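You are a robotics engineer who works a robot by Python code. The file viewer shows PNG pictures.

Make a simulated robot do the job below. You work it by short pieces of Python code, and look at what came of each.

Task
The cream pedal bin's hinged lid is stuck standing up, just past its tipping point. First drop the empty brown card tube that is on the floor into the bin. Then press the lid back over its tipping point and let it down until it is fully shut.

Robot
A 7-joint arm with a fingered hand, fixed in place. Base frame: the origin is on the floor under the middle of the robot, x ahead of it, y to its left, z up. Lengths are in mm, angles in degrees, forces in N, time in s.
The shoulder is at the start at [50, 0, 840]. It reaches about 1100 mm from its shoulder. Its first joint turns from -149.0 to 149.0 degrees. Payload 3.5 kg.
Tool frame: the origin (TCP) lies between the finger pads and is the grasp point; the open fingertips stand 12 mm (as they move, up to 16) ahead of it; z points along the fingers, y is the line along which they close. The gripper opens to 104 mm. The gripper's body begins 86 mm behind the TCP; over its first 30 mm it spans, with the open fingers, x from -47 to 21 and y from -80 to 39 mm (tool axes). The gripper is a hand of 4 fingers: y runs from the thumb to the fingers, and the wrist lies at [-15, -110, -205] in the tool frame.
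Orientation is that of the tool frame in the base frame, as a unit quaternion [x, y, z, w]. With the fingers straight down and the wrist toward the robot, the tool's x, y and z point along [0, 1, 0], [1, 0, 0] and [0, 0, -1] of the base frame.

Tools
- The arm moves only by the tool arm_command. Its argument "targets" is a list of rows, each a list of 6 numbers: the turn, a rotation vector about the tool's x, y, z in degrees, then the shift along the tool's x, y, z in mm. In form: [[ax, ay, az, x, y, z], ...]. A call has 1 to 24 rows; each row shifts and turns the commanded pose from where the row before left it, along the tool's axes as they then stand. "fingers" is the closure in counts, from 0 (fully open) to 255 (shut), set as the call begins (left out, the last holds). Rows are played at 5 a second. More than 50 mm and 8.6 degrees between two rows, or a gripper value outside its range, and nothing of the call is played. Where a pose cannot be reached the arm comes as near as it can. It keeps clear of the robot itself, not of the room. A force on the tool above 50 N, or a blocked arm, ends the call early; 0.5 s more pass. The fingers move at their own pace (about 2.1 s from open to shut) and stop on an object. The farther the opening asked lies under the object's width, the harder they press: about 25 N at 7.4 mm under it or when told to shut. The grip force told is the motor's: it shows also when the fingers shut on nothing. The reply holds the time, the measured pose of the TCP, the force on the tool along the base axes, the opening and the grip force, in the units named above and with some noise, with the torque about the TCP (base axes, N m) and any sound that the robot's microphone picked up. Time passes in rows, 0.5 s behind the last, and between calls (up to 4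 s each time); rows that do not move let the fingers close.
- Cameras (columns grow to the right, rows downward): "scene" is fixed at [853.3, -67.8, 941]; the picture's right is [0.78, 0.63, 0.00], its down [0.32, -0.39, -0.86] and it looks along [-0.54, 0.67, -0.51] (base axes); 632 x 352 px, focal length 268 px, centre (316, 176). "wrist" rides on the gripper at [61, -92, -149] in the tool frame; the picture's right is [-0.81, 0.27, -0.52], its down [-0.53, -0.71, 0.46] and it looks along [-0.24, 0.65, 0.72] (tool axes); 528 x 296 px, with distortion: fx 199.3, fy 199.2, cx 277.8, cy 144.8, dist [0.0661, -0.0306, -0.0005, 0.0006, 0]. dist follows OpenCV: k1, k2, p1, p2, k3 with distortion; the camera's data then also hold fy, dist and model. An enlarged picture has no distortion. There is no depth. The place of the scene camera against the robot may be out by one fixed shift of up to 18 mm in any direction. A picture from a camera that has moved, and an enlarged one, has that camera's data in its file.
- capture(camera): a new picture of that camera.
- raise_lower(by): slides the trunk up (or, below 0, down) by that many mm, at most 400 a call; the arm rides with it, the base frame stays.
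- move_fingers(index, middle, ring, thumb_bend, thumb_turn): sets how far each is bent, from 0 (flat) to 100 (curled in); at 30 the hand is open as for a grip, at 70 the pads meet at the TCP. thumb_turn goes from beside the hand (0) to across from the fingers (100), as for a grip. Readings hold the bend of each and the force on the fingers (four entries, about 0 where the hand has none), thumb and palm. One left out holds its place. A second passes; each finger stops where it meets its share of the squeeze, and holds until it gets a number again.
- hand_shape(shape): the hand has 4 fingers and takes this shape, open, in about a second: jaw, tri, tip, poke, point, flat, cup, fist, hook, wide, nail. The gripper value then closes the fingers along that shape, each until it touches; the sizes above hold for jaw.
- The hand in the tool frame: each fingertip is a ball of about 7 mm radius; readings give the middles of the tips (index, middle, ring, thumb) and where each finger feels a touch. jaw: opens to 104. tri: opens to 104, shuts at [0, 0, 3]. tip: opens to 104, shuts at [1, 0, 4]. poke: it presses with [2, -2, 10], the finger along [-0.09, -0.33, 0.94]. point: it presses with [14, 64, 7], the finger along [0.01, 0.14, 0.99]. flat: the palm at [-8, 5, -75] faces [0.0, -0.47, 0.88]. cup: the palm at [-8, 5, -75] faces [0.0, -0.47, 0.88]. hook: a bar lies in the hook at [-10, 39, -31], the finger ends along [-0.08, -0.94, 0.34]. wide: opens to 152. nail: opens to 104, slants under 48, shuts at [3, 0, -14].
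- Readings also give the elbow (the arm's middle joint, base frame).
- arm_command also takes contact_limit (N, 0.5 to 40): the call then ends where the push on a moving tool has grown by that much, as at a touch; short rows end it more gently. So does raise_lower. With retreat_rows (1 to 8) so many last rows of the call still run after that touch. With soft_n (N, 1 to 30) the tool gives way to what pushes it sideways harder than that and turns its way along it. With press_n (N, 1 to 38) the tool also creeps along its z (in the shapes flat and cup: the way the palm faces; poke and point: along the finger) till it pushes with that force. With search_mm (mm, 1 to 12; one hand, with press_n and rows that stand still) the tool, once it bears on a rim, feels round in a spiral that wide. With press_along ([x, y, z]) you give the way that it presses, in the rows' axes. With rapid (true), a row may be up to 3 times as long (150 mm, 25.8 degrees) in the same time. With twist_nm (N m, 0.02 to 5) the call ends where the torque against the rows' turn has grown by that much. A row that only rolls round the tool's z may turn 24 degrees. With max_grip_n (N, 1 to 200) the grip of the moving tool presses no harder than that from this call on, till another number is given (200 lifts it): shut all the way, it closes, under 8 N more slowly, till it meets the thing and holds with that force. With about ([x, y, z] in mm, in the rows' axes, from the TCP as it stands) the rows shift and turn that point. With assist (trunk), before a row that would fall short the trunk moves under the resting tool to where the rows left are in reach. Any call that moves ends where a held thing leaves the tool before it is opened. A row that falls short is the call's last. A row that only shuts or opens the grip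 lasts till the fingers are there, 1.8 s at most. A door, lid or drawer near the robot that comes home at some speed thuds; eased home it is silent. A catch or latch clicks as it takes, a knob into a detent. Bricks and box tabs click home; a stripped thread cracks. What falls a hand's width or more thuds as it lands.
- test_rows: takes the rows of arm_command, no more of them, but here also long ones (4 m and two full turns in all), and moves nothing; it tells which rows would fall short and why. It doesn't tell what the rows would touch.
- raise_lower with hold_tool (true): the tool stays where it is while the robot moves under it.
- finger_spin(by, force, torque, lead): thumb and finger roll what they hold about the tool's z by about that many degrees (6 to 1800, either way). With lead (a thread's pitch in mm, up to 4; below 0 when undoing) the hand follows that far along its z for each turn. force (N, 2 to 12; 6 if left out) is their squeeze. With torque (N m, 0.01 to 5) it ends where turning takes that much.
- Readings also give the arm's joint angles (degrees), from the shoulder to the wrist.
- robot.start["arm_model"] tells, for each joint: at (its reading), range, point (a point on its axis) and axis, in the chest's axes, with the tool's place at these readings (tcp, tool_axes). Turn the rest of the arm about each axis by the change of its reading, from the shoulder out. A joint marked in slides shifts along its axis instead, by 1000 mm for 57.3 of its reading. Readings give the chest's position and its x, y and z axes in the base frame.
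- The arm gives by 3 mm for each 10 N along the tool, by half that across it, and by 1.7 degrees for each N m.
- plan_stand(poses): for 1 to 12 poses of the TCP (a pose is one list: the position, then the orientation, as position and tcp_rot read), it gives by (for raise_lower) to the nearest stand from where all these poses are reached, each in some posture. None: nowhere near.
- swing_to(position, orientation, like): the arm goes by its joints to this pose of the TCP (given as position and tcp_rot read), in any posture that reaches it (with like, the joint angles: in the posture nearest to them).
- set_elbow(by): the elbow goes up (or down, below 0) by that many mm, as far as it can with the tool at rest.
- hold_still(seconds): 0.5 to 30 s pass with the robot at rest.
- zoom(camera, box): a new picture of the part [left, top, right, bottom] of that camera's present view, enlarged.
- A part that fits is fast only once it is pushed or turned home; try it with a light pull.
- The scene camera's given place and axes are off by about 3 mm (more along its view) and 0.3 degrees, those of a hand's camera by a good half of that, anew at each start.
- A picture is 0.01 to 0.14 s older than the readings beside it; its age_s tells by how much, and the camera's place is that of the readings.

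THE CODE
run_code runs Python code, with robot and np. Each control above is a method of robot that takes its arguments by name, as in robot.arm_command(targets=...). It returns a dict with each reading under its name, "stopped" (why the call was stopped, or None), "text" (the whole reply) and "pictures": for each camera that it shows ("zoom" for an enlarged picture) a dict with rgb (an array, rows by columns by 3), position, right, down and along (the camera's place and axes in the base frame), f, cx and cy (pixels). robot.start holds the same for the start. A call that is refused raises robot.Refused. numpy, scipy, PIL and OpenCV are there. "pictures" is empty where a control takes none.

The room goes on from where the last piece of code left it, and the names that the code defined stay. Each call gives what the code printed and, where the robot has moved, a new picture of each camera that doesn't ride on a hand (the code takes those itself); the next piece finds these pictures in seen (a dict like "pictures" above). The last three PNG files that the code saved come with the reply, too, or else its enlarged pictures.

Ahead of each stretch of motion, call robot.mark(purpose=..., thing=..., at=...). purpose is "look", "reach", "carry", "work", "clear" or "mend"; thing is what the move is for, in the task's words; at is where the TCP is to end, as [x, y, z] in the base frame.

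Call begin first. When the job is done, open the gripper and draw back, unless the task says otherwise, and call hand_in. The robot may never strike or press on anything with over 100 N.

Request:
begin()

```text
The code runs in /workdir/runs/start0.
clock: 0.0
position: [477.0, 428.8, 818.9]
tcp_rot: [0.707, 0.708, -0.001, 0.0]
force: [-0.2, -0.2, -0.6]
wrist_torque: [-0.03, 0.01, 0.0]
opening: 103.6
grasp_force: 0.0
shape: jaw
bend: [30.0, 30.0, 30.0, 30.0, 97.0]
finger forces: [0.0, 0.1, 0.1, 0.0, 0.0, 0.1]
fingertips: [[6.7, 57.4, 3.2], [-9.9, 59.4, 4.0], [-28.3, 59.7, -0.3], [0.1, -58.5, 1.7]]
joint angles: [-52.3, 109.6, 5.3, 3.4, -28.6, -85.5, 48.4]
elbow: [310.4, 338.3, 991.5]
trunk travel left (down, up): [-325.0, 385.0]
chest position: [-0.4, 1.7, 839.9]
chest axes: [[1.0, -0.0002, 0.0006], [0.0002, 1.0, -0.001], [-0.0006, 0.001, 1.0]]
at 0 s; pictures: scene
```

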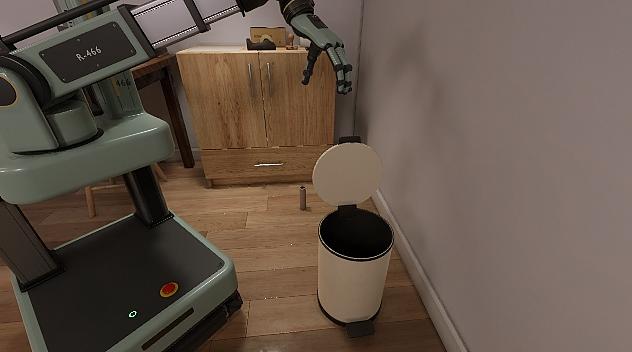

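```python
import numpy as np, json
from PIL import Image
s=robot.start
for k,v in s.items():
    if k!='pictures': print(k, v)
for k,v in s['pictures'].items():
    print(k,{a:b for a,b in v.items() if a!='rgb'})
z=robot.zoom(camera='scene',box=[270,120,430,345])
print(z['text'])
zp=z['pictures']['zoom']; print({a:b for a,b in zp.items() if a!='rgb'}, zp['rgb'].shape)
Image.fromarray(zp['rgb']).save('z1.png')
w=robot.capture(camera='wrist')
wp=w['pictures']['wrist']; print({a:b for a,b in wp.items() if a!='rgb'}, wp['rgb'].shape)
Image.fromarray(wp['rgb']).resize((1056,592),Image.LANCZOS).save('w1.png')
z2=robot.zoom(camera='scene',box=[273,175,333,220])
Image.fromarray(z2['pictures']['zoom']['rgb']).save('z2.png')
```

```text
stopped None
text clock: 0.0
position: [477.0, 428.8, 818.9]
tcp_rot: [0.707, 0.708, -0.001, 0.0]
force: [-0.2, -0.2, -0.6]
wrist_torque: [-0.03, 0.01, 0.0]
opening: 103.6
grasp_force: 0.0
shape: jaw
bend: [30.0, 30.0, 30.0, 30.0, 97.0]
finger forces: [0.0, 0.1, 0.1, 0.0, 0.0, 0.1]
fingertips: [[6.7, 57.4, 3.2], [-9.9, 59.4, 4.0], [-28.3, 59.7, -0.3], [0.1, -58.5, 1.7]]
joint angles: [-52.3, 109.6, 5.3, 3.4, -28.6, -85.5, 48.4]
elbow: [310.4, 338.3, 991.5]
trunk travel left (down, up): [-325.0, 385.0]
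chest position: [-0.4, 1.7, 839.9]
chest axes: [[1.0, -0.0002, 0.0006], [0.0002, 1.0, -0.001], [-0.0006, 0.001, 1.0]]
clock 0.0
position [477.0, 428.8, 818.9]
tcp_rot [0.707, 0.708, -0.001, 0.0]
force [-0.2, -0.2, -0.6]
wrist_torque [-0.03, 0.01, 0.0]
opening 103.6
grasp_force 0.0
shape jaw
bend [30.0, 30.0, 30.0, 30.0, 97.0]
finger forces [0.0, 0.1, 0.1, 0.0, 0.0, 0.1]
fingertips [[6.7, 57.4, 3.2], [-9.9, 59.4, 4.0], [-28.3, 59.7, -0.3], [0.1, -58.5, 1.7]]
joint angles [-52.3, 109.6, 5.3, 3.4, -28.6, -85.5, 48.4]
elbow [310.4, 338.3, 991.5]
trunk travel left (down, up) [-325.0, 385.0]
chest position [-0.4, 1.7, 839.9]
chest axes [[1.0, -0.0002, 0.0006], [0.0002, 1.0, -0.001], [-0.0006, 0.001, 1.0]]
arm_model {'at': [-52.33, 109.59, 5.29, 3.44, -28.55, -85.49, 48.43], 'range': [[-147.0, 147.0], [38.0, 138.0], [0.0, 14.0], [0.0, 14.0], [-164.0, 164.0], [-115.0, 115.0], [-172.0, 172.0]], 'point': [[50.4, -0.7, -129.4], [50.5, -0.9, 0.6], [264.9, 276.6, 125.6], [311.0, 336.2, 152.4], [311.0, 336.2, 152.4], [368.6, 410.7, 186.0], [407.7, 410.8, 134.1]], 'axis': [[-0.0006, 0.001, -1.0], [0.7915, -0.6111, -0.0011], [0.576, 0.7453, 0.3357], [0.576, 0.7453, 0.3357], [0.576, 0.7453, 0.3357], [0.5976, -0.6641, 0.4492], [0.6014, 0.0007, -0.799]], 'slides': [False, False, True, True, False, False, False], 'tcp': [478.9, 425.9, -19.3], 'tool_axes': [[0.0002, 1.0, 0.0011], [1.0, -0.0002, -0.0006], [-0.0006, 0.0011, -1.0]]}
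scene {'position': array([853.3, -67.8, 941. ]), 'right': array([0.7779, 0.6284, 0.    ]), 'down': array([ 0.3184, -0.3942, -0.8621]), 'along': array([-0.5418,  0.6706, -0.5067]), 'f': 267.8, 'cx': 316.0, 'cy': 176.0, 'age_s': 0.03}
wrist {'position': array([386.7, 489.2, 970. ]), 'right': array([ 0.2748, -0.8107,  0.5169]), 'down': array([-0.7134, -0.5324, -0.4557]), 'along': array([ 0.6447, -0.2435, -0.7246]), 'f': 199.3, 'cx': 277.8, 'cy': 144.8, 'fy': 199.2, 'dist': array([ 0.0661, -0.0306, -0.0005,  0.0006,  0.    ]), 'model': 'radial', 'age_s': 0.028}
1.56 times; it has an f, cx and cy of its own
{'position': array([853.3, -67.8, 941. ]), 'right': array([0.7779, 0.6284, 0.    ]), 'down': array([ 0.3184, -0.3942, -0.8621]), 'along': array([-0.5418,  0.6706, -0.5067]), 'f': 418.9, 'cx': 262.8, 'cy': 87.6, 'age_s': 0.03} (352, 632, 3)
{'position': array([386.7, 489.2, 970. ]), 'right': array([ 0.2748, -0.8107,  0.5169]), 'down': array([-0.7134, -0.5324, -0.4557]), 'along': array([ 0.6447, -0.2435, -0.7246]), 'f': 199.3, 'cx': 277.8, 'cy': 144.8, 'fy': 199.2, 'dist': array([ 0.0661, -0.0306, -0.0005,  0.0006,  0.    ]), 'model': 'radial', 'age_s': 0.028} (296, 528, 3)
at 0 s; pictures: z1.png, w1.png, z2.png
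```

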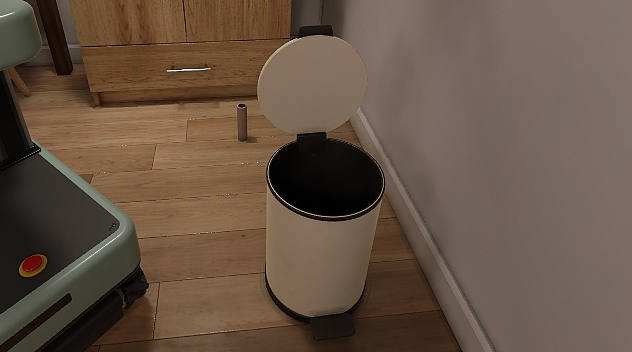

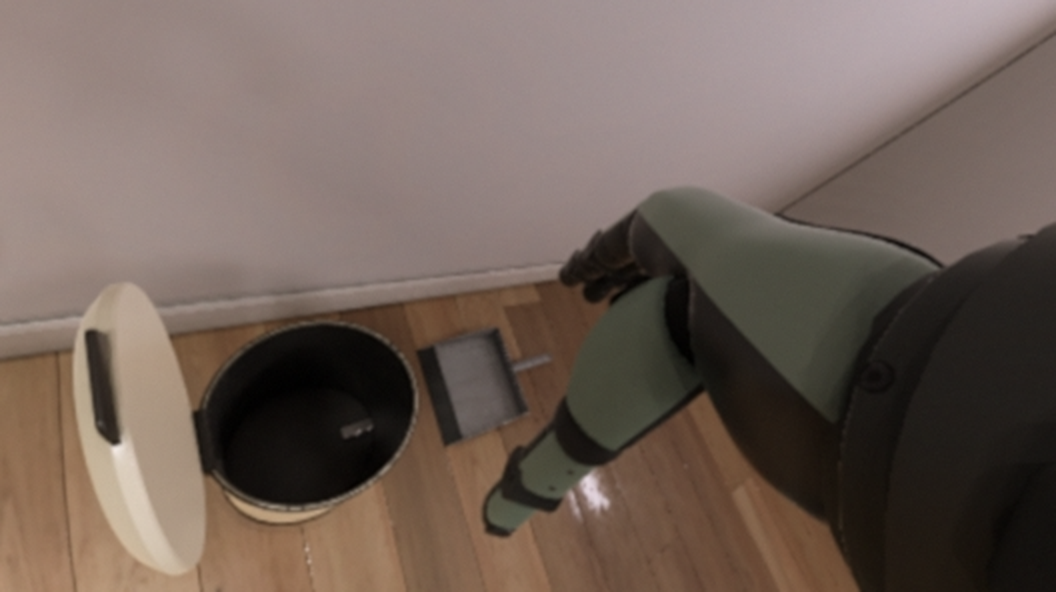

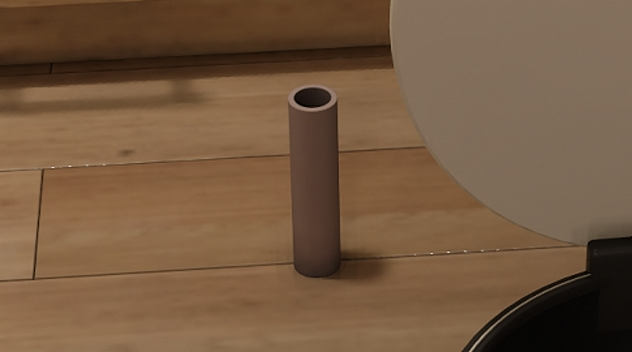

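```python
import cv2
from scipy.spatial.transform import Rotation as R
def ray(p,u,v):
    if 'dist' in p and p.get('dist') is not None:
        K=np.array([[p['f'],0,p['cx']],[0,p.get('fy',p['f']),p['cy']],[0,0,1]])
        x,y=cv2.undistortPoints(np.array([[[u,v]]],float),K,np.array(p['dist']))[0,0]
    else:
        x=(u-p['cx'])/p['f']; y=(v-p['cy'])/p['f']
    d=np.array(p['along'])+x*np.array(p['right'])+y*np.array(p['down'])
    return np.array(p['position'],float), d/np.linalg.norm(d)
def onz(p,u,v,z):
    o,d=ray(p,u,v); return o+d*(z-o[2])/d[2]
def proj(p,X):
    X=np.atleast_2d(np.array(X,float))-p['position']
    c=np.stack([X@p['right'],X@p['down'],X@p['along']],1)
    if 'dist' in p and p.get('dist') is not None:
        K=np.array([[p['f'],0,p['cx']],[0,p.get('fy',p['f']),p['cy']],[0,0,1]])
        return cv2.projectPoints(c,np.zeros(3),np.zeros(3),K,np.array(p['dist']))[0][:,0]
    return c[:,:2]/c[:,2:]*p['f']+[p['cx'],p['cy']]
def tri(*obs):
    A=np.zeros((3,3));b=np.zeros(3)
    for p,u,v in obs:
        o,d=ray(p,u,v); M=np.eye(3)-np.outer(d,d);A+=M;b+=M@o
    X=np.linalg.solve(A,b)
    return X,[float(np.linalg.norm(np.cross(X-ray(p,u,v)[0],ray(p,u,v)[1]))) for p,u,v in obs]
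def Z(cam,box,name,scale=1):
    p=robot.zoom(camera=cam,box=box)['pictures']['zoom']
    im=Image.fromarray(p['rgb'])
    if scale!=1: im=im.resize((im.width*scale,im.height*scale),Image.LANCZOS)
    im.save(name); return p
pt=z2['pictures']['zoom']
print('tube base',onz(pt,317,266,0), onz(pt,294,266,0),onz(pt,340,266,0),onz(pt,317,277,0))
B=onz(pt,317,266,0)
for h in (90,100,110,120,130): print(h,onz(pt,312.5,97,h))
pa=Z('scene',[300,200,410,262],'a.png',2)
pb=Z('scene',[280,130,420,215],'b.png',2)
pc=Z('wrist',[20,130,290,296],'c.png',2)
```

```text
tube base [ 24.39122821 840.7076913    0.        ] [ 11.2787914  830.11525616   0.        ] [ 3.75036650e+01  8.51300126e+02 -1.13686838e-13] [ 33.01644087 830.89230024   0.        ]
90 [-35.12453383 906.67016355  90.        ]
100 [-24.68476257 895.21928031 100.        ]
110 [-14.24499131 883.76839708 110.        ]
120 [ -3.80522006 872.31751384 120.        ]
130 [  6.6345512 860.8666306 130.       ]
at 0 s; pictures: a.png, b.png, c.png
```

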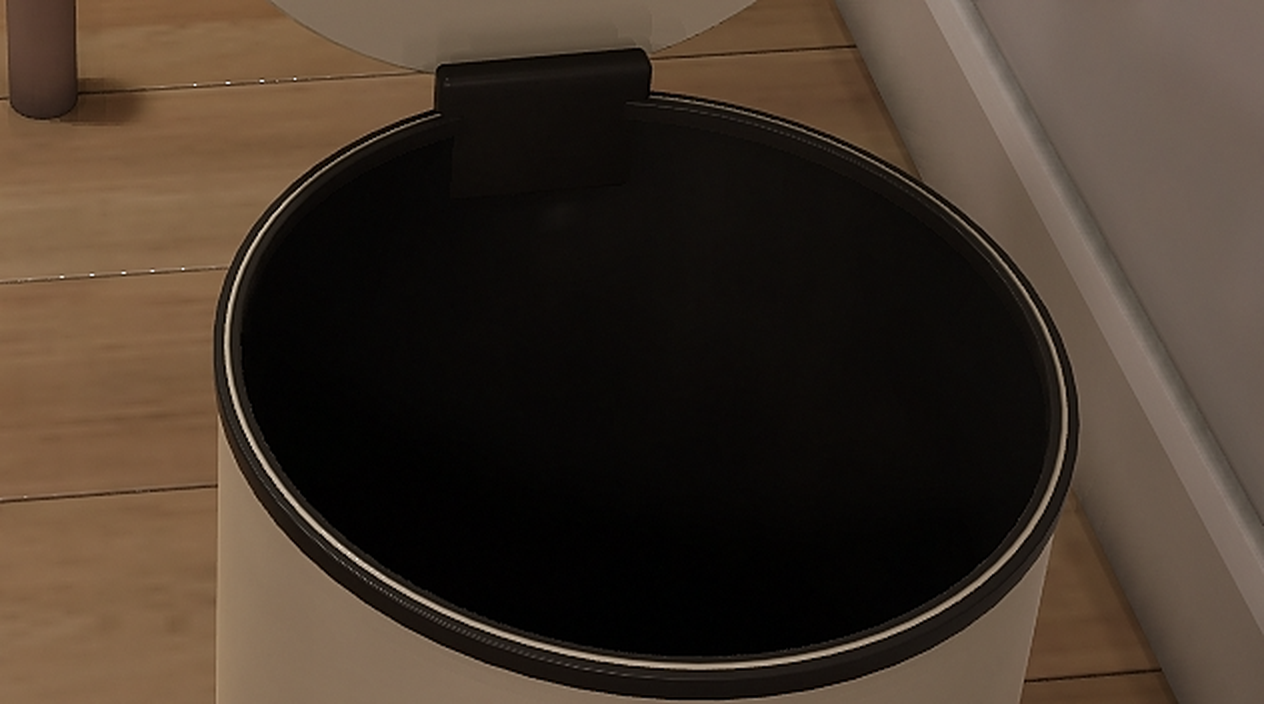

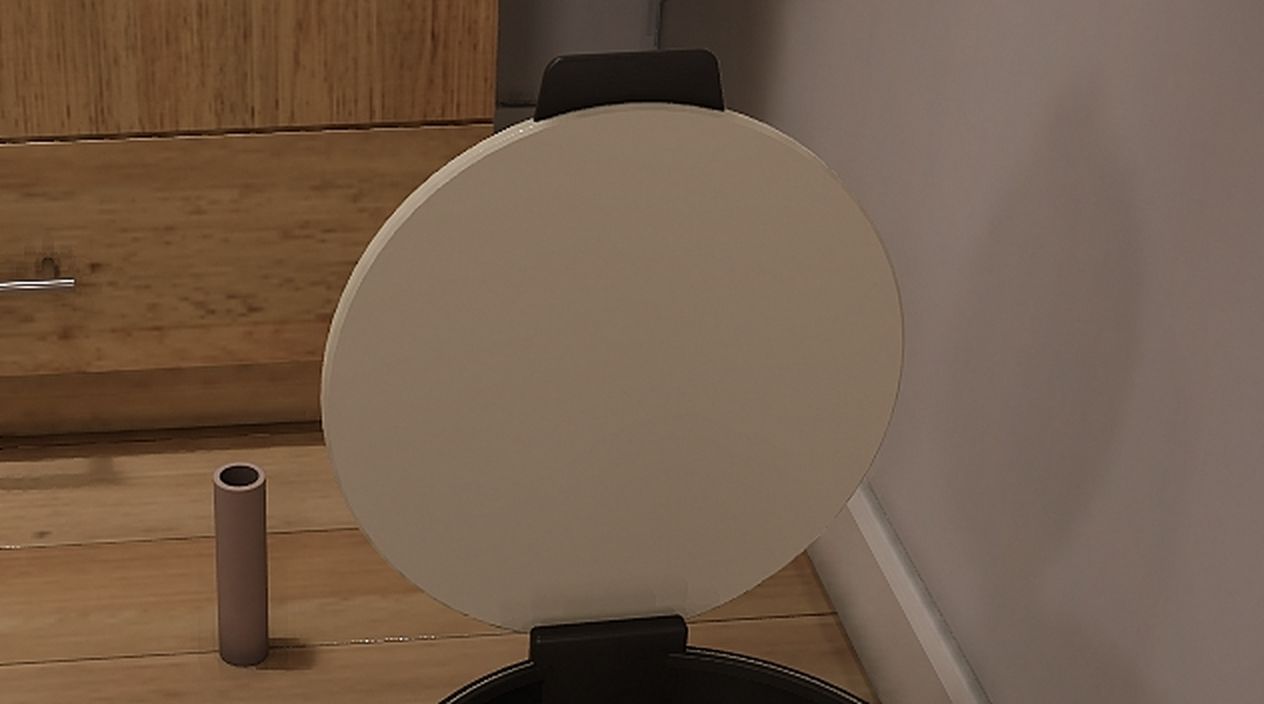

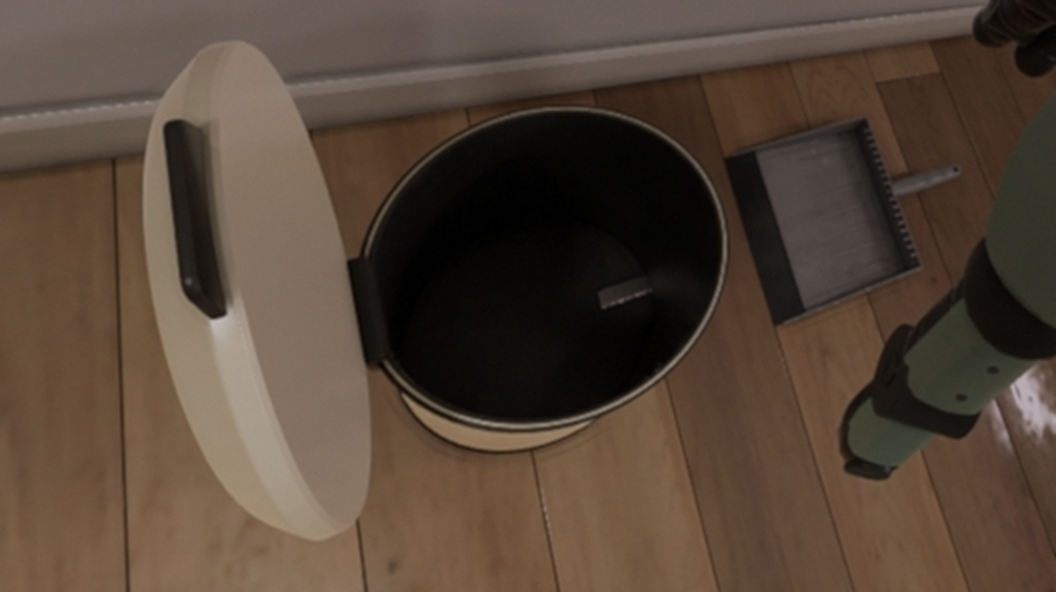

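```python
from scipy.optimize import least_squares
def h(u,v): return ((u+0.5)/2-0.5,(v+0.5)/2-0.5)
rimA=[(228,350),(240,270),(290,203),(360,147),(430,115),(700,100),(800,124),(900,172),(1000,258),(1055,350),(1066,420),(1045,505),(980,583),(880,638),(780,662),(700,665),(600,655),(500,628),(400,582),(300,499),(245,416)]
rimC=[(366,252),(400,192),(460,136),(520,113),(570,108),(640,123),(700,172),(724,240),(710,310),(665,372),(600,408),(520,425),(460,415),(410,389)]
def res(x):
    c=x[:2];zz=x[2];r=x[3]
    out=[]
    for p,L in((pa,rimA),(pc,rimC)):
        for u,v in L:
            X=onz(p,*h(u,v),zz); out.append(np.linalg.norm(X[:2]-c)-r)
    return out
f=least_squares(res,[500,450,400,120]);print(f.x,np.round(f.fun,1))
for zz in (340,360,380,400,420):
  for p,L in((pa,rimA),(pc,rimC)):
    P=np.array([onz(p,*h(u,v),zz)[:2] for u,v in L])
    g=least_squares(lambda x:np.linalg.norm(P-x[:2],axis=1)-x[2],[500,450,120]);print(zz,g.x.round(1),np.std(g.fun).round(2))
print('tab top left',tri((pb,*h(552,58)),(pc,*h(187,285))))
print('tab top right',tri((pb,*h(711,50)),(pc,*h(172,124))))
print('tab base left',tri((pb,*h(534,121)),(pc,*h(222,316))))
print('hinge left',tri((pa,*h(440,68)),(pc,*h(374,362))))
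print('hinge right',tri((pa,*h(645,50)),(pc,*h(358,259))))
pd=Z('scene',[290,280,410,348],'a.png',2)
pe=Z('scene',[230,0,400,110],'b.png',2)
```

```text
[540.28406202 526.23421207 350.00905654 118.32614904] [ 0.7  1.1 -0.8 -0.1  0.6 -0.3  0.3 -0.8 -2.3 -1.9 -1.7 -1.  -0.2  0.5
  0.8  0.3 -0.  -0.5 -0.4 -0.9 -0.1  1.3 -0.8  1.8  1.9  1.7  1.2  0.1
  0.3  0.2  1.2 -1.5 -0.5 -0.5  0.4]
340 [534.5 535.8 120. ] 0.76
340 [543.5 527.4 120.7] 0.81
360 [545.1 515.7 116. ] 0.74
360 [538.5 526.1 116.9] 0.78
380 [555.7 495.6 112. ] 0.71
380 [533.5 524.9 113.1] 0.75
400 [566.3 475.5 108. ] 0.69
400 [528.5 523.7 109.2] 0.73
420 [577.  455.4 104. ] 0.66
420 [523.6 522.5 105.4] 0.7
tab top left (array([410.64774312, 606.05568716, 614.83624992]), [1.492193294808256, 1.492193294808313])
tab top right (array([454.02786865, 650.91140404, 615.05095832]), [0.9544260811743027, 0.9544260811745217])
tab base left (array([408.21721167, 598.29651117, 590.23005527]), [0.9554857312474143, 0.955485731247341])
hinge left (array([430.06609327, 581.33339065, 363.72734534]), [0.042994971631150423, 0.04299497163106209])
hinge right (array([476.66467654, 629.125134  , 365.11422462]), [0.8095615568423737, 0.8095615568424227])
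at 0 s; pictures: a.png, b.png
```

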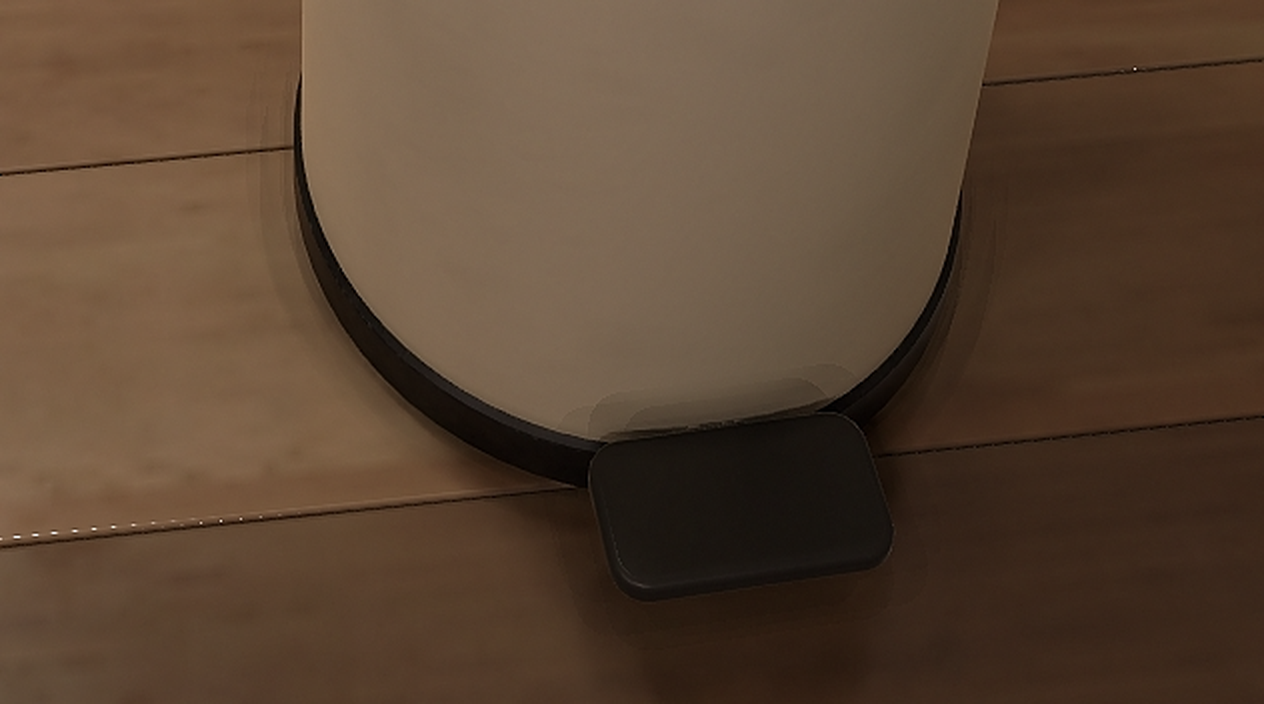

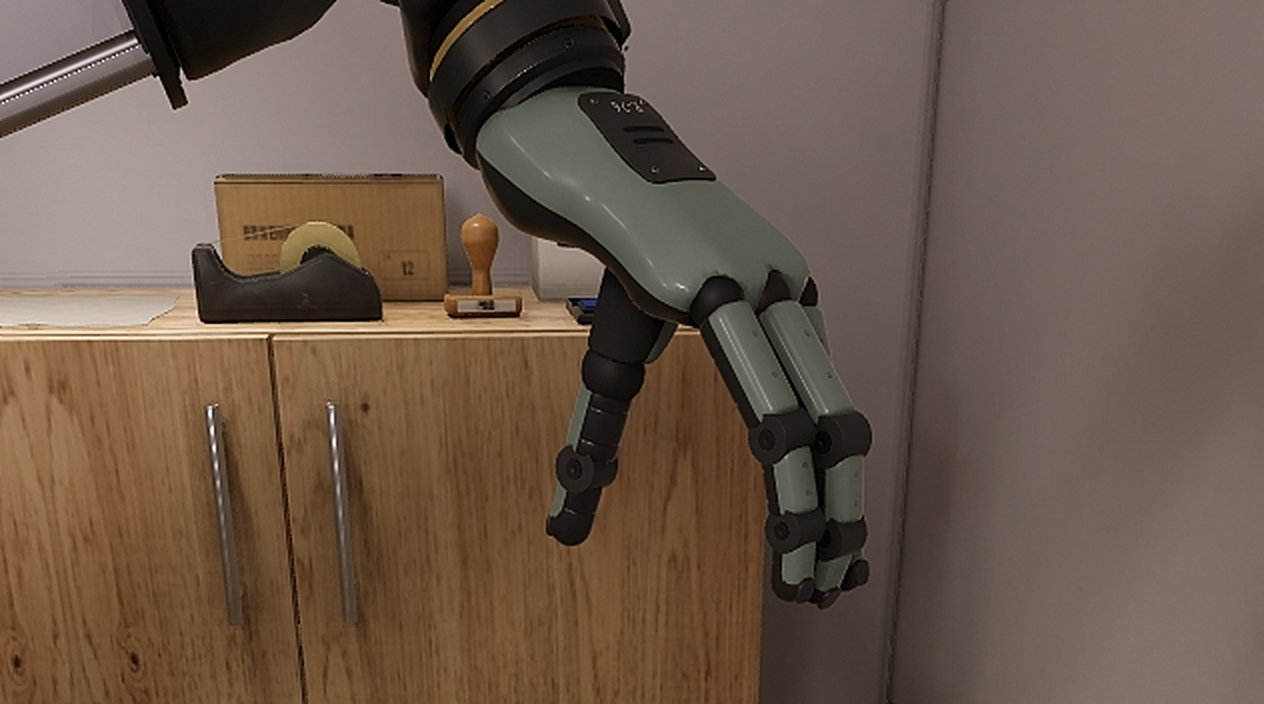

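```python
Rt=R.from_quat(s['tcp_rot']); T0=np.array(s['position'])
tips=T0+Rt.apply(s['fingertips'])
print(proj(pe,tips)*2+0.5)
sc=s['pictures']['scene']
print('cabinet',onz(sc,206,188,0),onz(sc,320,181,0))
print('baseboard scene',onz(pa,*h(1160,668),0),onz(pa,*h(860,45),0))
print('baseboard wrist',onz(pc,*h(0,172),0),onz(pc,*h(470,108),0),onz(pc,*h(930,42),0))
# plank joints
print('plank scene',[onz(pa,*h(*q),0).round(0) for q in [(0,100),(420,70),(850,46),(0,282),(220,268),(0,501),(215,486),(1030,681),(1160,670)]])
print('plank scene2',[onz(pd,*h(*q),0).round(0) for q in [(0,174),(290,149),(990,85),(1260,61),(0,546),(570,490),(885,455),(1260,416)]])
print('plank wrist',[onz(pc,*h(*q),0).round(0) for q in [(114,162),(128,590),(311,132),(358,525),(367,590),(467,110),(533,452),(556,590),(594,92),(666,382),(717,590),(700,77),(850,588)]])
base=[(294,130),(297,200),(325,290),(380,365),(450,425),(520,465),(580,487),(880,412),(925,355),(955,270)]
P=np.array([onz(pd,*h(u,v),0)[:2] for u,v in base[2:9]])
g=least_squares(lambda x:np.linalg.norm(P-x[:2],axis=1)-x[2],[500,450,120]);print('base',g.x,g.fun.round(1))
am=s['arm_model']
def fk(q,chestz=840.):
    Rm=np.eye(3);t=np.zeros(3);pts=[]
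    for i in range(7):
        ax=np.array(am['axis'][i]);ax=ax/np.linalg.norm(ax);pt_=np.array(am['point'][i]);d=q[i]-am['at'][i]
        if am['slides'][i]: Ri=np.eye(3);ti=ax*d*1000/57.3
        else: Ri=R.from_rotvec(ax*np.radians(d)).as_matrix();ti=pt_-Ri@pt_
        t=Rm@ti+t;Rm=Rm@Ri;pts.append(Rm@pt_+t+[0,0,chestz])
    return Rm@np.array(am['tcp'])+t+[0,0,chestz],Rm@np.array(am['tool_axes']).T,pts
def ik(p,Rm,q0,chestz):
    def r_(x):
        q=[x[0],x[1],x[2]/2,x[2]/2,x[3],x[4],x[5]];a,b,_=fk(q,chestz)
        return np.r_[a-p,300*R.from_matrix(b@Rm.T).as_rotvec()]
    x=least_squares(r_,[q0[0],q0[1],q0[2]+q0[3],q0[4],q0[5],q0[6]]).x
    return np.array([x[0],x[1],x[2]/2,x[2]/2,x[3],x[4],x[5]])
def down(az):
    a=np.radians(az);y=np.array([np.cos(a),np.sin(a),0]);z=np.array([0,0,-1.]);return np.stack([np.cross(y,z),y,z],1)
fv=np.array([0.73,-0.683,0]);av=np.array([0.683,0.73,0]);Zv=np.array([0,0,1.])
def lidpose(th,rad,H=np.array([450,608,360.])):
    t=np.radians(th);r=np.cos(t)*fv+np.sin(t)*Zv;n=-np.sin(t)*fv+np.cos(t)*Zv
    return H+rad*r,np.stack([np.cross(-n,-r),-n,-r],1)
for cz in (710,):
    q=am['at']
    for nm,(p_,Rm) in [('tube',([24,841,120],down(60))),('over',([400,560,790],down(60))),('drop',([550,515,370],down(60))),('up',([450,600,690],down(-43)))]+[(f'lid{t}',lidpose(t,245)) for t in (97,75,50,25,0)]+[('out',lidpose(0,300))]:
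        q=ik(np.array(p_,float),Rm,q,cz);print(nm,np.round(p_),q.round(1))
```

```text
[[842.68071632 553.90664034]
 [819.963451   565.80774578]
 [789.44666528 562.08980665]
 [567.88241948 509.16028677]]
cabinet [-608.34980232  613.48213758    0.        ] [ -90.29223244 1142.88492586    0.        ]
baseboard scene [615.81966434 844.01469257   0.        ] [ 321.57153559 1143.56329142    0.        ]
baseboard wrist [478.97385321 990.77259886   0.        ] [725.14688593 737.78724458   0.        ] [1.22028555e+03 2.38584737e+02 1.13686838e-13]
plank scene [array([  6., 829.,   0.]), array([156., 983.,  -0.]), array([ 318., 1140.,    0.]), array([ 99., 725.,   0.]), array([172., 798.,   0.]), array([193., 621.,   0.]), array([259., 685.,   0.]), array([578., 805.,   0.]), array([616., 843.,   0.])]
plank scene2 [array([352., 383.,   0.]), array([431., 461.,   0.]), array([626., 655.,   0.]), array([704., 732.,   0.]), array([449., 282.,   0.]), array([588., 418.,   0.]), array([665., 497.,   0.]), array([761., 592.,   0.])]
plank wrist [array([522., 938.,   0.]), array([254., 672.,   0.]), array([623., 839.,   0.]), array([338., 556.,   0.]), array([299., 516.,   0.]), array([721., 739.,   0.]), array([437., 456.,   0.]), array([342., 365.,   0.]), array([820., 638.,   0.]), array([547., 368.,   0.]), array([387., 210.,   0.]), array([919., 537.,   0.]), array([432.,  59.,   0.])]
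base [535.09851845 534.06731325 124.02711928] [ 0.8 -0.7 -0.9 -0.   1.1 -0.1 -0.1]
tube [ 24 841 120] [-95.3  62.5  12.5  12.5 -35.8 -36.5  59.6]
over [400 560 790] [-56.2 117.3   6.3   6.3   2.3 -80.4  -3.5]
drop [550 515 370] [-42.1  77.6   6.6   6.6  15.7 -43.1 -26.1]
up [450 600 690] [ -65.1  104.1   10.2   10.2  -38.2 -112.1   95.8]
lid97 [428. 628. 603.] [ -69.3   96.2   10.4   10.4  -43.2 -109.9  102.1]
lid75 [496. 565. 597.] [ -56.2   99.     9.2    9.2  -22.3 -101.8   95.2]
lid50 [565. 500. 548.] [-40.4  95.3   8.9   8.9   2.9 -95.6  83.7]
lid25 [612. 456. 464.] [-28.3  85.4   9.9   9.9  26.4 -94.5  71.3]
lid0 [629. 441. 360.] [-22.   72.8  11.8  11.8  47.  -98.2  61.1]
out [669. 403. 360.] [ -18.4   73.3   12.5   12.5   45.6 -101.    59.1]
at 0 s; pictures: none, as the robot has not moved
```

```python
from scipy.spatial.transform import Slerp
from scipy.interpolate import CubicSpline, PchipInterpolator
def pose(r): return np.array(r['position'],float),R.from_quat(r['tcp_rot']).as_matrix()
def rows_from(p0,R0,poses):
    rows=[]
    for p,Rm in poses:
        rows.append(list(map(float,np.r_[R.from_matrix(R0.T@Rm).as_rotvec(degrees=True),R0.T@(p-p0)])));p0,R0=p,Rm
    return rows
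def path(way,n=None,step=42,astep=7.5,ramp=0.2):
    P=np.array([w[0] for w in way],float);Rs=R.from_matrix([w[1] for w in way])
    d=[max(np.linalg.norm(P[i+1]-P[i])/step,np.degrees((Rs[i].inv()*Rs[i+1]).magnitude())/astep,1e-3) for i in range(len(P)-1)]
    S=np.r_[0,np.cumsum(d)]
    cs=PchipInterpolator(S,P) if len(P)>2 else CubicSpline(S,P);sl=Slerp(S,Rs)
    if n is None: n=int(np.ceil(S[-1]/(1-ramp)))
    t=(np.arange(n)+.5)/n;v=np.minimum(1,np.minimum(t,1-t)/ramp);u=np.cumsum(v)/v.sum()*S[-1];u[-1]=S[-1]
    return [(cs(x),sl(min(x,S[-1])).as_matrix()) for x in u]
def brief(r):
    for k in ('stopped','clock','position','tcp_rot','force','opening','grasp_force','finger forces','fingertips','joint angles','chest position'): print(k,r.get(k))
    for l in r['text'].split('\n'):
        if 'sound' in l or 'touch' in l or 'hear' in l: print(l)
def W(name,scale=2):
    p=robot.capture(camera='wrist')['pictures']['wrist'];Image.fromarray(p['rgb']).resize((528*scale,296*scale),Image.LANCZOS).save(name);return p
robot.mark(purpose='reach',thing='brown card tube',at=[28,838,215])
r=robot.raise_lower(by=-130);brief(r)
pc2=Z('wrist',[0,130,290,296],'c.png',2); w2=W('w2.png')
p0,R0=pose(r)
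way=[(p0,R0),([330,530,690],down(15)),([170,680,570],down(35)),([50,815,330],down(55)),([28,838,215],down(60))]
ps=path(way,n=24,ramp=0.17);rows=rows_from(p0,R0,ps)
print(np.round([np.r_[p,np.linalg.norm(rw[3:]),np.linalg.norm(rw[:3])] for (p,_),rw in zip(ps,rows)],1))
print(robot.test_rows(targets=rows)['text'])
```

```text
stopped None
clock 2.2
position [477.1, 427.9, 690.3]
tcp_rot [0.707, 0.708, 0.0, 0.001]
force [-0.4, -0.4, -0.1]
opening 103.6
grasp_force 0.1
finger forces [0.1, 0.0, 0.0, 0.1, 0.0, 0.0]
fingertips [[6.7, 57.4, 3.2], [-9.9, 59.4, 4.0], [-28.3, 59.7, -0.3], [0.1, -58.5, 1.7]]
joint angles [-52.4, 109.6, 5.3, 3.4, -28.6, -85.5, 48.4]
chest position [-0.9, 0.2, 709.8]
[[4.724e+02 4.308e+02 6.903e+02 5.500e+00 4.000e-01]
 [4.585e+02 4.396e+02 6.903e+02 1.650e+01 1.300e+00]
 [4.357e+02 4.543e+02 6.903e+02 2.710e+01 2.200e+00]
 [4.047e+02 4.750e+02 6.902e+02 3.730e+01 3.000e+00]
 [3.701e+02 4.993e+02 6.901e+02 4.230e+01 3.500e+00]
 [3.375e+02 5.240e+02 6.900e+02 4.080e+01 3.500e+00]
 [3.067e+02 5.493e+02 6.866e+02 4.000e+01 3.400e+00]
 [2.767e+02 5.757e+02 6.734e+02 4.210e+01 3.400e+00]
 [2.478e+02 6.024e+02 6.527e+02 4.450e+01 3.400e+00]
 [2.205e+02 6.288e+02 6.273e+02 4.570e+01 3.400e+00]
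 [1.952e+02 6.541e+02 5.997e+02 4.510e+01 3.400e+00]
 [1.723e+02 6.776e+02 5.728e+02 4.240e+01 3.400e+00]
 [1.514e+02 6.998e+02 5.460e+02 4.070e+01 2.900e+00]
 [1.312e+02 7.221e+02 5.158e+02 4.260e+01 2.800e+00]
 [1.119e+02 7.440e+02 4.829e+02 4.390e+01 2.800e+00]
 [9.400e+01 7.647e+02 4.479e+02 4.440e+01 2.800e+00]
 [7.780e+01 7.835e+02 4.114e+02 4.420e+01 2.800e+00]
 [6.360e+01 7.999e+02 3.739e+02 4.330e+01 2.800e+00]
 [5.170e+01 8.132e+02 3.360e+02 4.180e+01 2.800e+00]
 [4.200e+01 8.235e+02 2.972e+02 4.130e+01 2.000e+00]
 [3.500e+01 8.309e+02 2.620e+02 3.670e+01 1.500e+00]
 [3.080e+01 8.352e+02 2.360e+02 2.660e+01 1.100e+00]
 [2.870e+01 8.374e+02 2.203e+02 1.600e+01 7.000e-01]
 [2.800e+01 8.380e+02 2.150e+02 5.400e+00 2.000e-01]]
every row is in reach
fingertips at the last pose, as now bent (base frame): [[53.0, 891.0, 213.0], [68.0, 884.0, 212.0], [83.0, 875.0, 216.0], [-1.0, 787.0, 214.0]]
at 2 s; pictures: scene, c.png, w2.png
```

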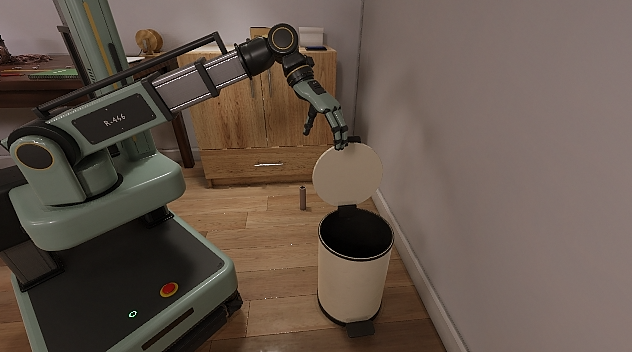

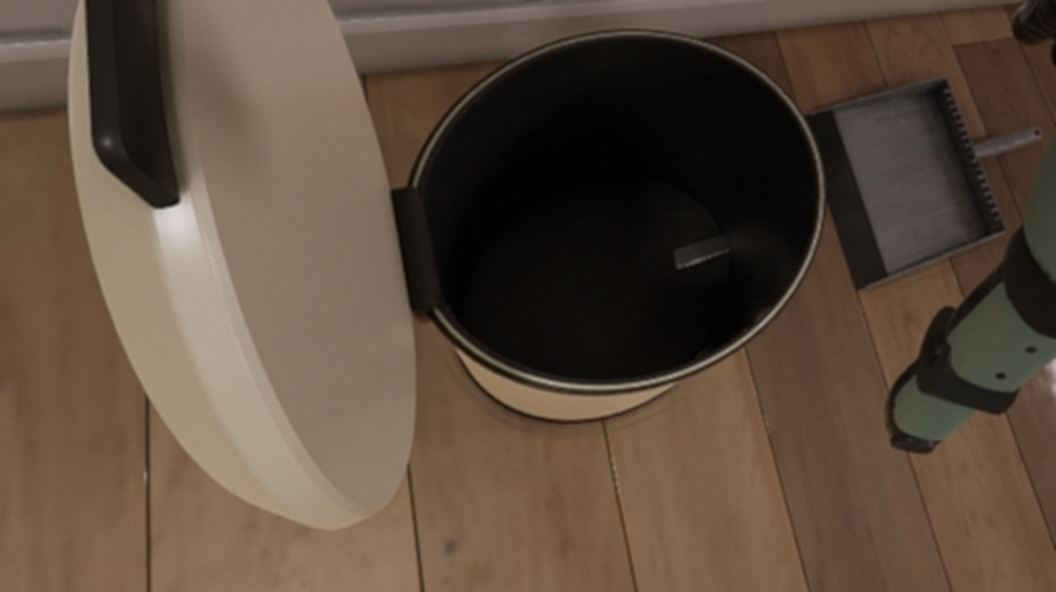

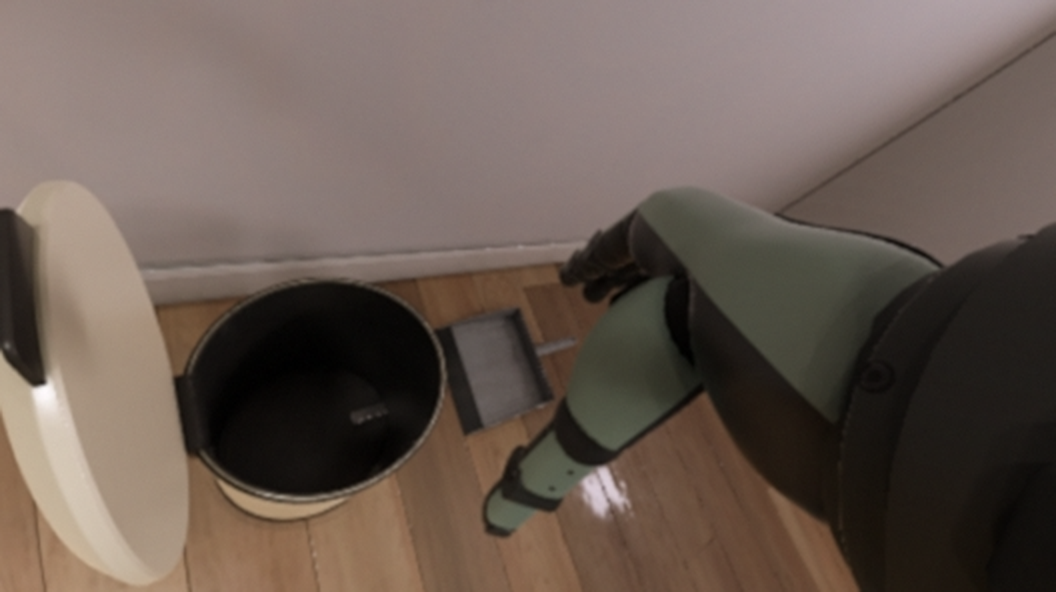

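```python
r=robot.arm_command(targets=rows);brief(r)
cmd=ps[-1]
w3=W('w3.png')
print(proj(w3,[[28,838,145],[28,838,0]]))
pz3=Z('wrist',[160,170,320,260],'c.png',2)
pt2=Z('scene',[263,150,353,220],'a.png',2)
```

```text
stopped None
clock 8.2
position [30.4, 837.7, 216.2]
tcp_rot [0.26, 0.966, 0.001, 0.002]
force [0.3, 0.1, -0.4]
opening 103.7
grasp_force 0.0
finger forces [0.0, 0.1, 0.0, 0.0, 0.0, 0.0]
fingertips [[6.7, 57.4, 3.2], [-9.9, 59.4, 4.0], [-28.3, 59.7, -0.3], [0.1, -58.5, 1.7]]
joint angles [-94.9, 68.7, 11.9, 10.4, -31.8, -41.4, 54.2]
chest position [-1.3, 0.6, 709.8]
[[242.41972701 201.05882397]
 [207.90376194 223.3968478 ]]
at 8 s; pictures: scene, w3.png, c.png, a.png
```

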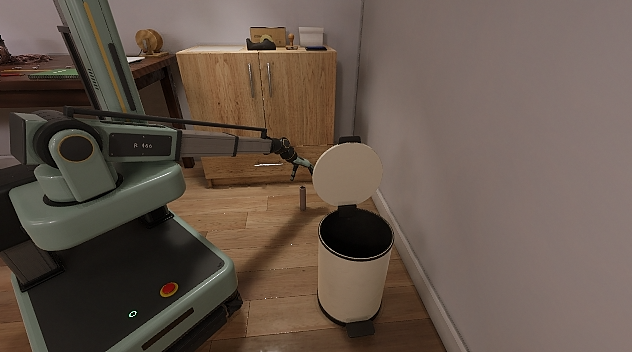

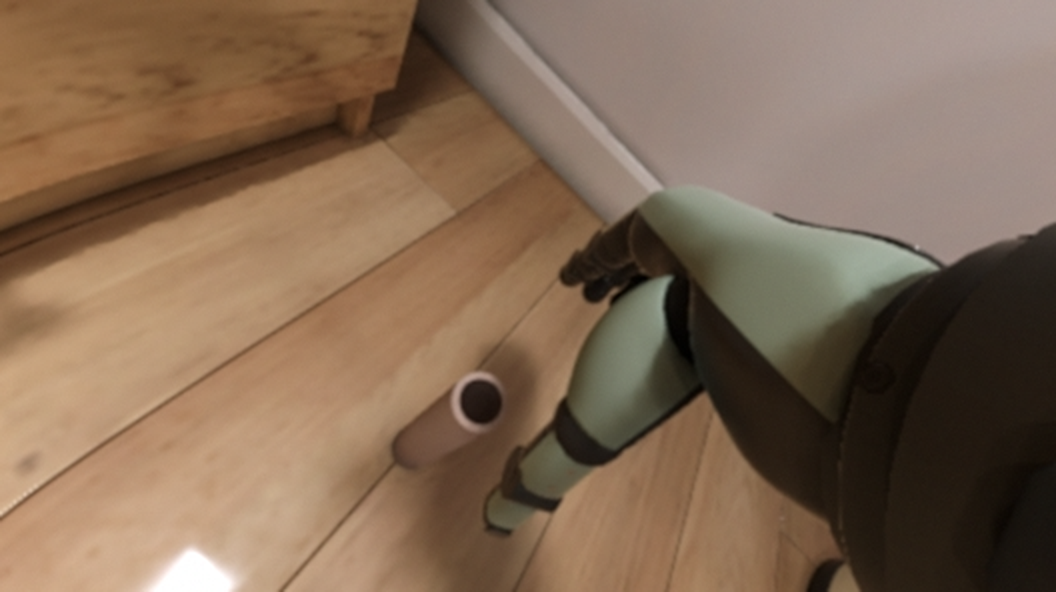

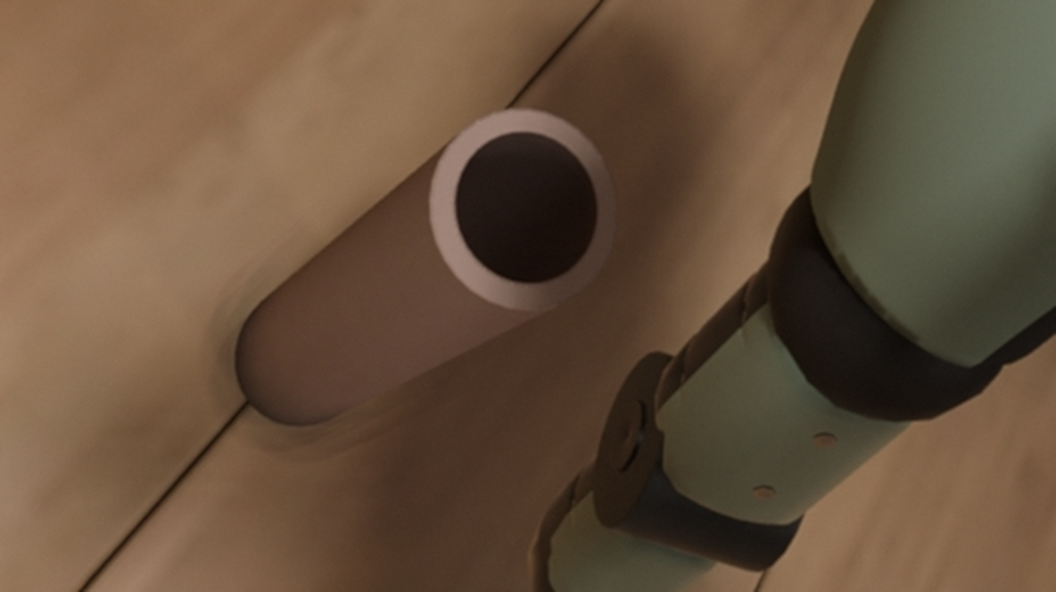

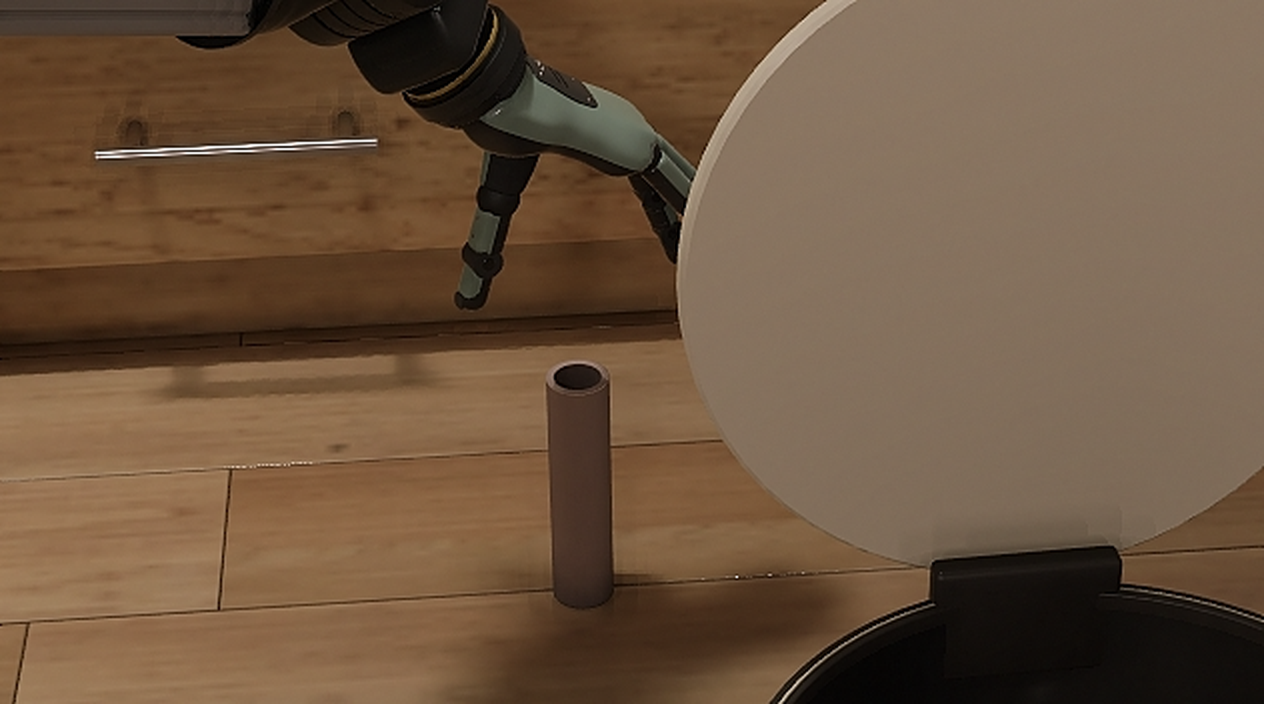

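```python
top=[(430,205),(455,140),(520,109),(590,138),(617,205),(595,280),(525,311),(460,279)]
bot=[(236,360),(246,322),(247,398),(272,419),(300,425)]
def res(x):
    o=[np.linalg.norm(onz(pz3,*h(u,v),x[2])[:2]-x[:2])-x[3] for u,v in top]
    o+=[np.linalg.norm(onz(pz3,*h(u,v),0)[:2]-x[:2])-x[3] for u,v in bot]
    return o
g=least_squares(res,[28,838,145,17]);print(g.x,g.fun.round(1))
print(tri((pz3,*h(526,207)),(pt2,*h(577,377))))
print(onz(pz3,*h(526,207),145))
print(robot.capture(camera='wrist')['text'])
```

```text
[ 26.85440327 838.99520313 143.12845785  17.48368332] [ 0.2 -0.1  0.1  0.4 -0.3 -0.1  0.1 -0.  -0.1 -0.3  0.2  0.1 -0. ]
(array([ 25.06033414, 838.77471843, 147.7212138 ]), [1.0326948565559777, 1.0326948565560465])
[ 25.56919594 838.50203936 145.        ]
taken
at 8 s; pictures: none, as the robot has not moved
```

```python
camoff=Rt.inv().apply(wp['position']-T0);print(camoff)
p0,R0=pose(r);print('from camera',pz3['position']-R0@camoff,p0)
pn=pz3['position']-R0@camoff
p0=(p0+pn)/2
G=np.array([24.8,839.8,114.])
robot.mark(purpose='reach',thing='brown card tube',at=G.tolist())
ps=path([(p0,R0),(G,down(60))],n=6,ramp=0.35)
r=robot.arm_command(targets=rows_from(p0,R0,ps),fingers=70);brief(r)
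r=robot.arm_command(targets=[[0]*6],fingers=255,max_grip_n=10);print(r['text'])
w4=W('w4.png');pt3=Z('scene',[273,165,333,215],'a.png',2)
```

```text
[  60.3141842   -90.42822855 -151.05758725]
from camera [ 28.41616309 835.87186549 213.61400777] [ 30.4 837.7 216.2]
stopped None
clock 9.8
position [24.1, 842.0, 115.5]
tcp_rot [0.26, 0.966, 0.0, -0.003]
force [-0.9, -0.5, 0.3]
opening 76.5
grasp_force 0.0
finger forces [0.0, 0.0, 0.1, 0.1, 0.1, 0.1]
fingertips [[6.4, 44.2, 3.5], [-10.7, 43.7, 3.2], [-27.6, 45.7, -0.2], [0.1, -45.0, 2.9]]
joint angles [-95.1, 62.3, 13.2, 11.8, -35.5, -36.1, 59.7]
chest position [-1.3, 0.6, 709.8]
clock: 12.6
position: [24.1, 842.1, 115.6]
tcp_rot: [0.26, 0.966, 0.0, -0.003]
force: [0.4, 0.1, -0.8]
mean force: [0.07, -0.14, 0.12]
wrist_torque: [0.0, -0.02, -0.01]
opening: 24.1
grasp_force: 9.7
shape: jaw
bend: [61.0, 62.0, 67.0, 58.0, 100.0]
finger forces: [6.3, 3.2, 0.0, 0.0, 9.7, 0.0]
fingertips: [[6.6, 19.1, 4.8], [-11.0, 16.7, 4.0], [-26.6, 10.9, 0.0], [-0.2, -23.8, 1.8]]
touch: [[4.4, 13.3, 3.8], [-8.0, 13.5, 4.1], -, [0.1, -19.7, 3.2]]
joint angles: [-95.1, 62.4, 13.2, 11.7, -35.5, -36.1, 59.7]
elbow: [-9.4, 649.9, 370.8]
joints allow a turn about the tool's z of: [30.0, -20.0]
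trunk travel left (down, up): [-195.0, 515.0]
chest position: [-1.3, 0.6, 709.7]
chest axes: [[1.0, 0.0, 0.0012], [0.0, 1.0, -0.0016], [-0.0012, 0.0016, 1.0]]
at 13 s; pictures: scene, w4.png, a.png
```

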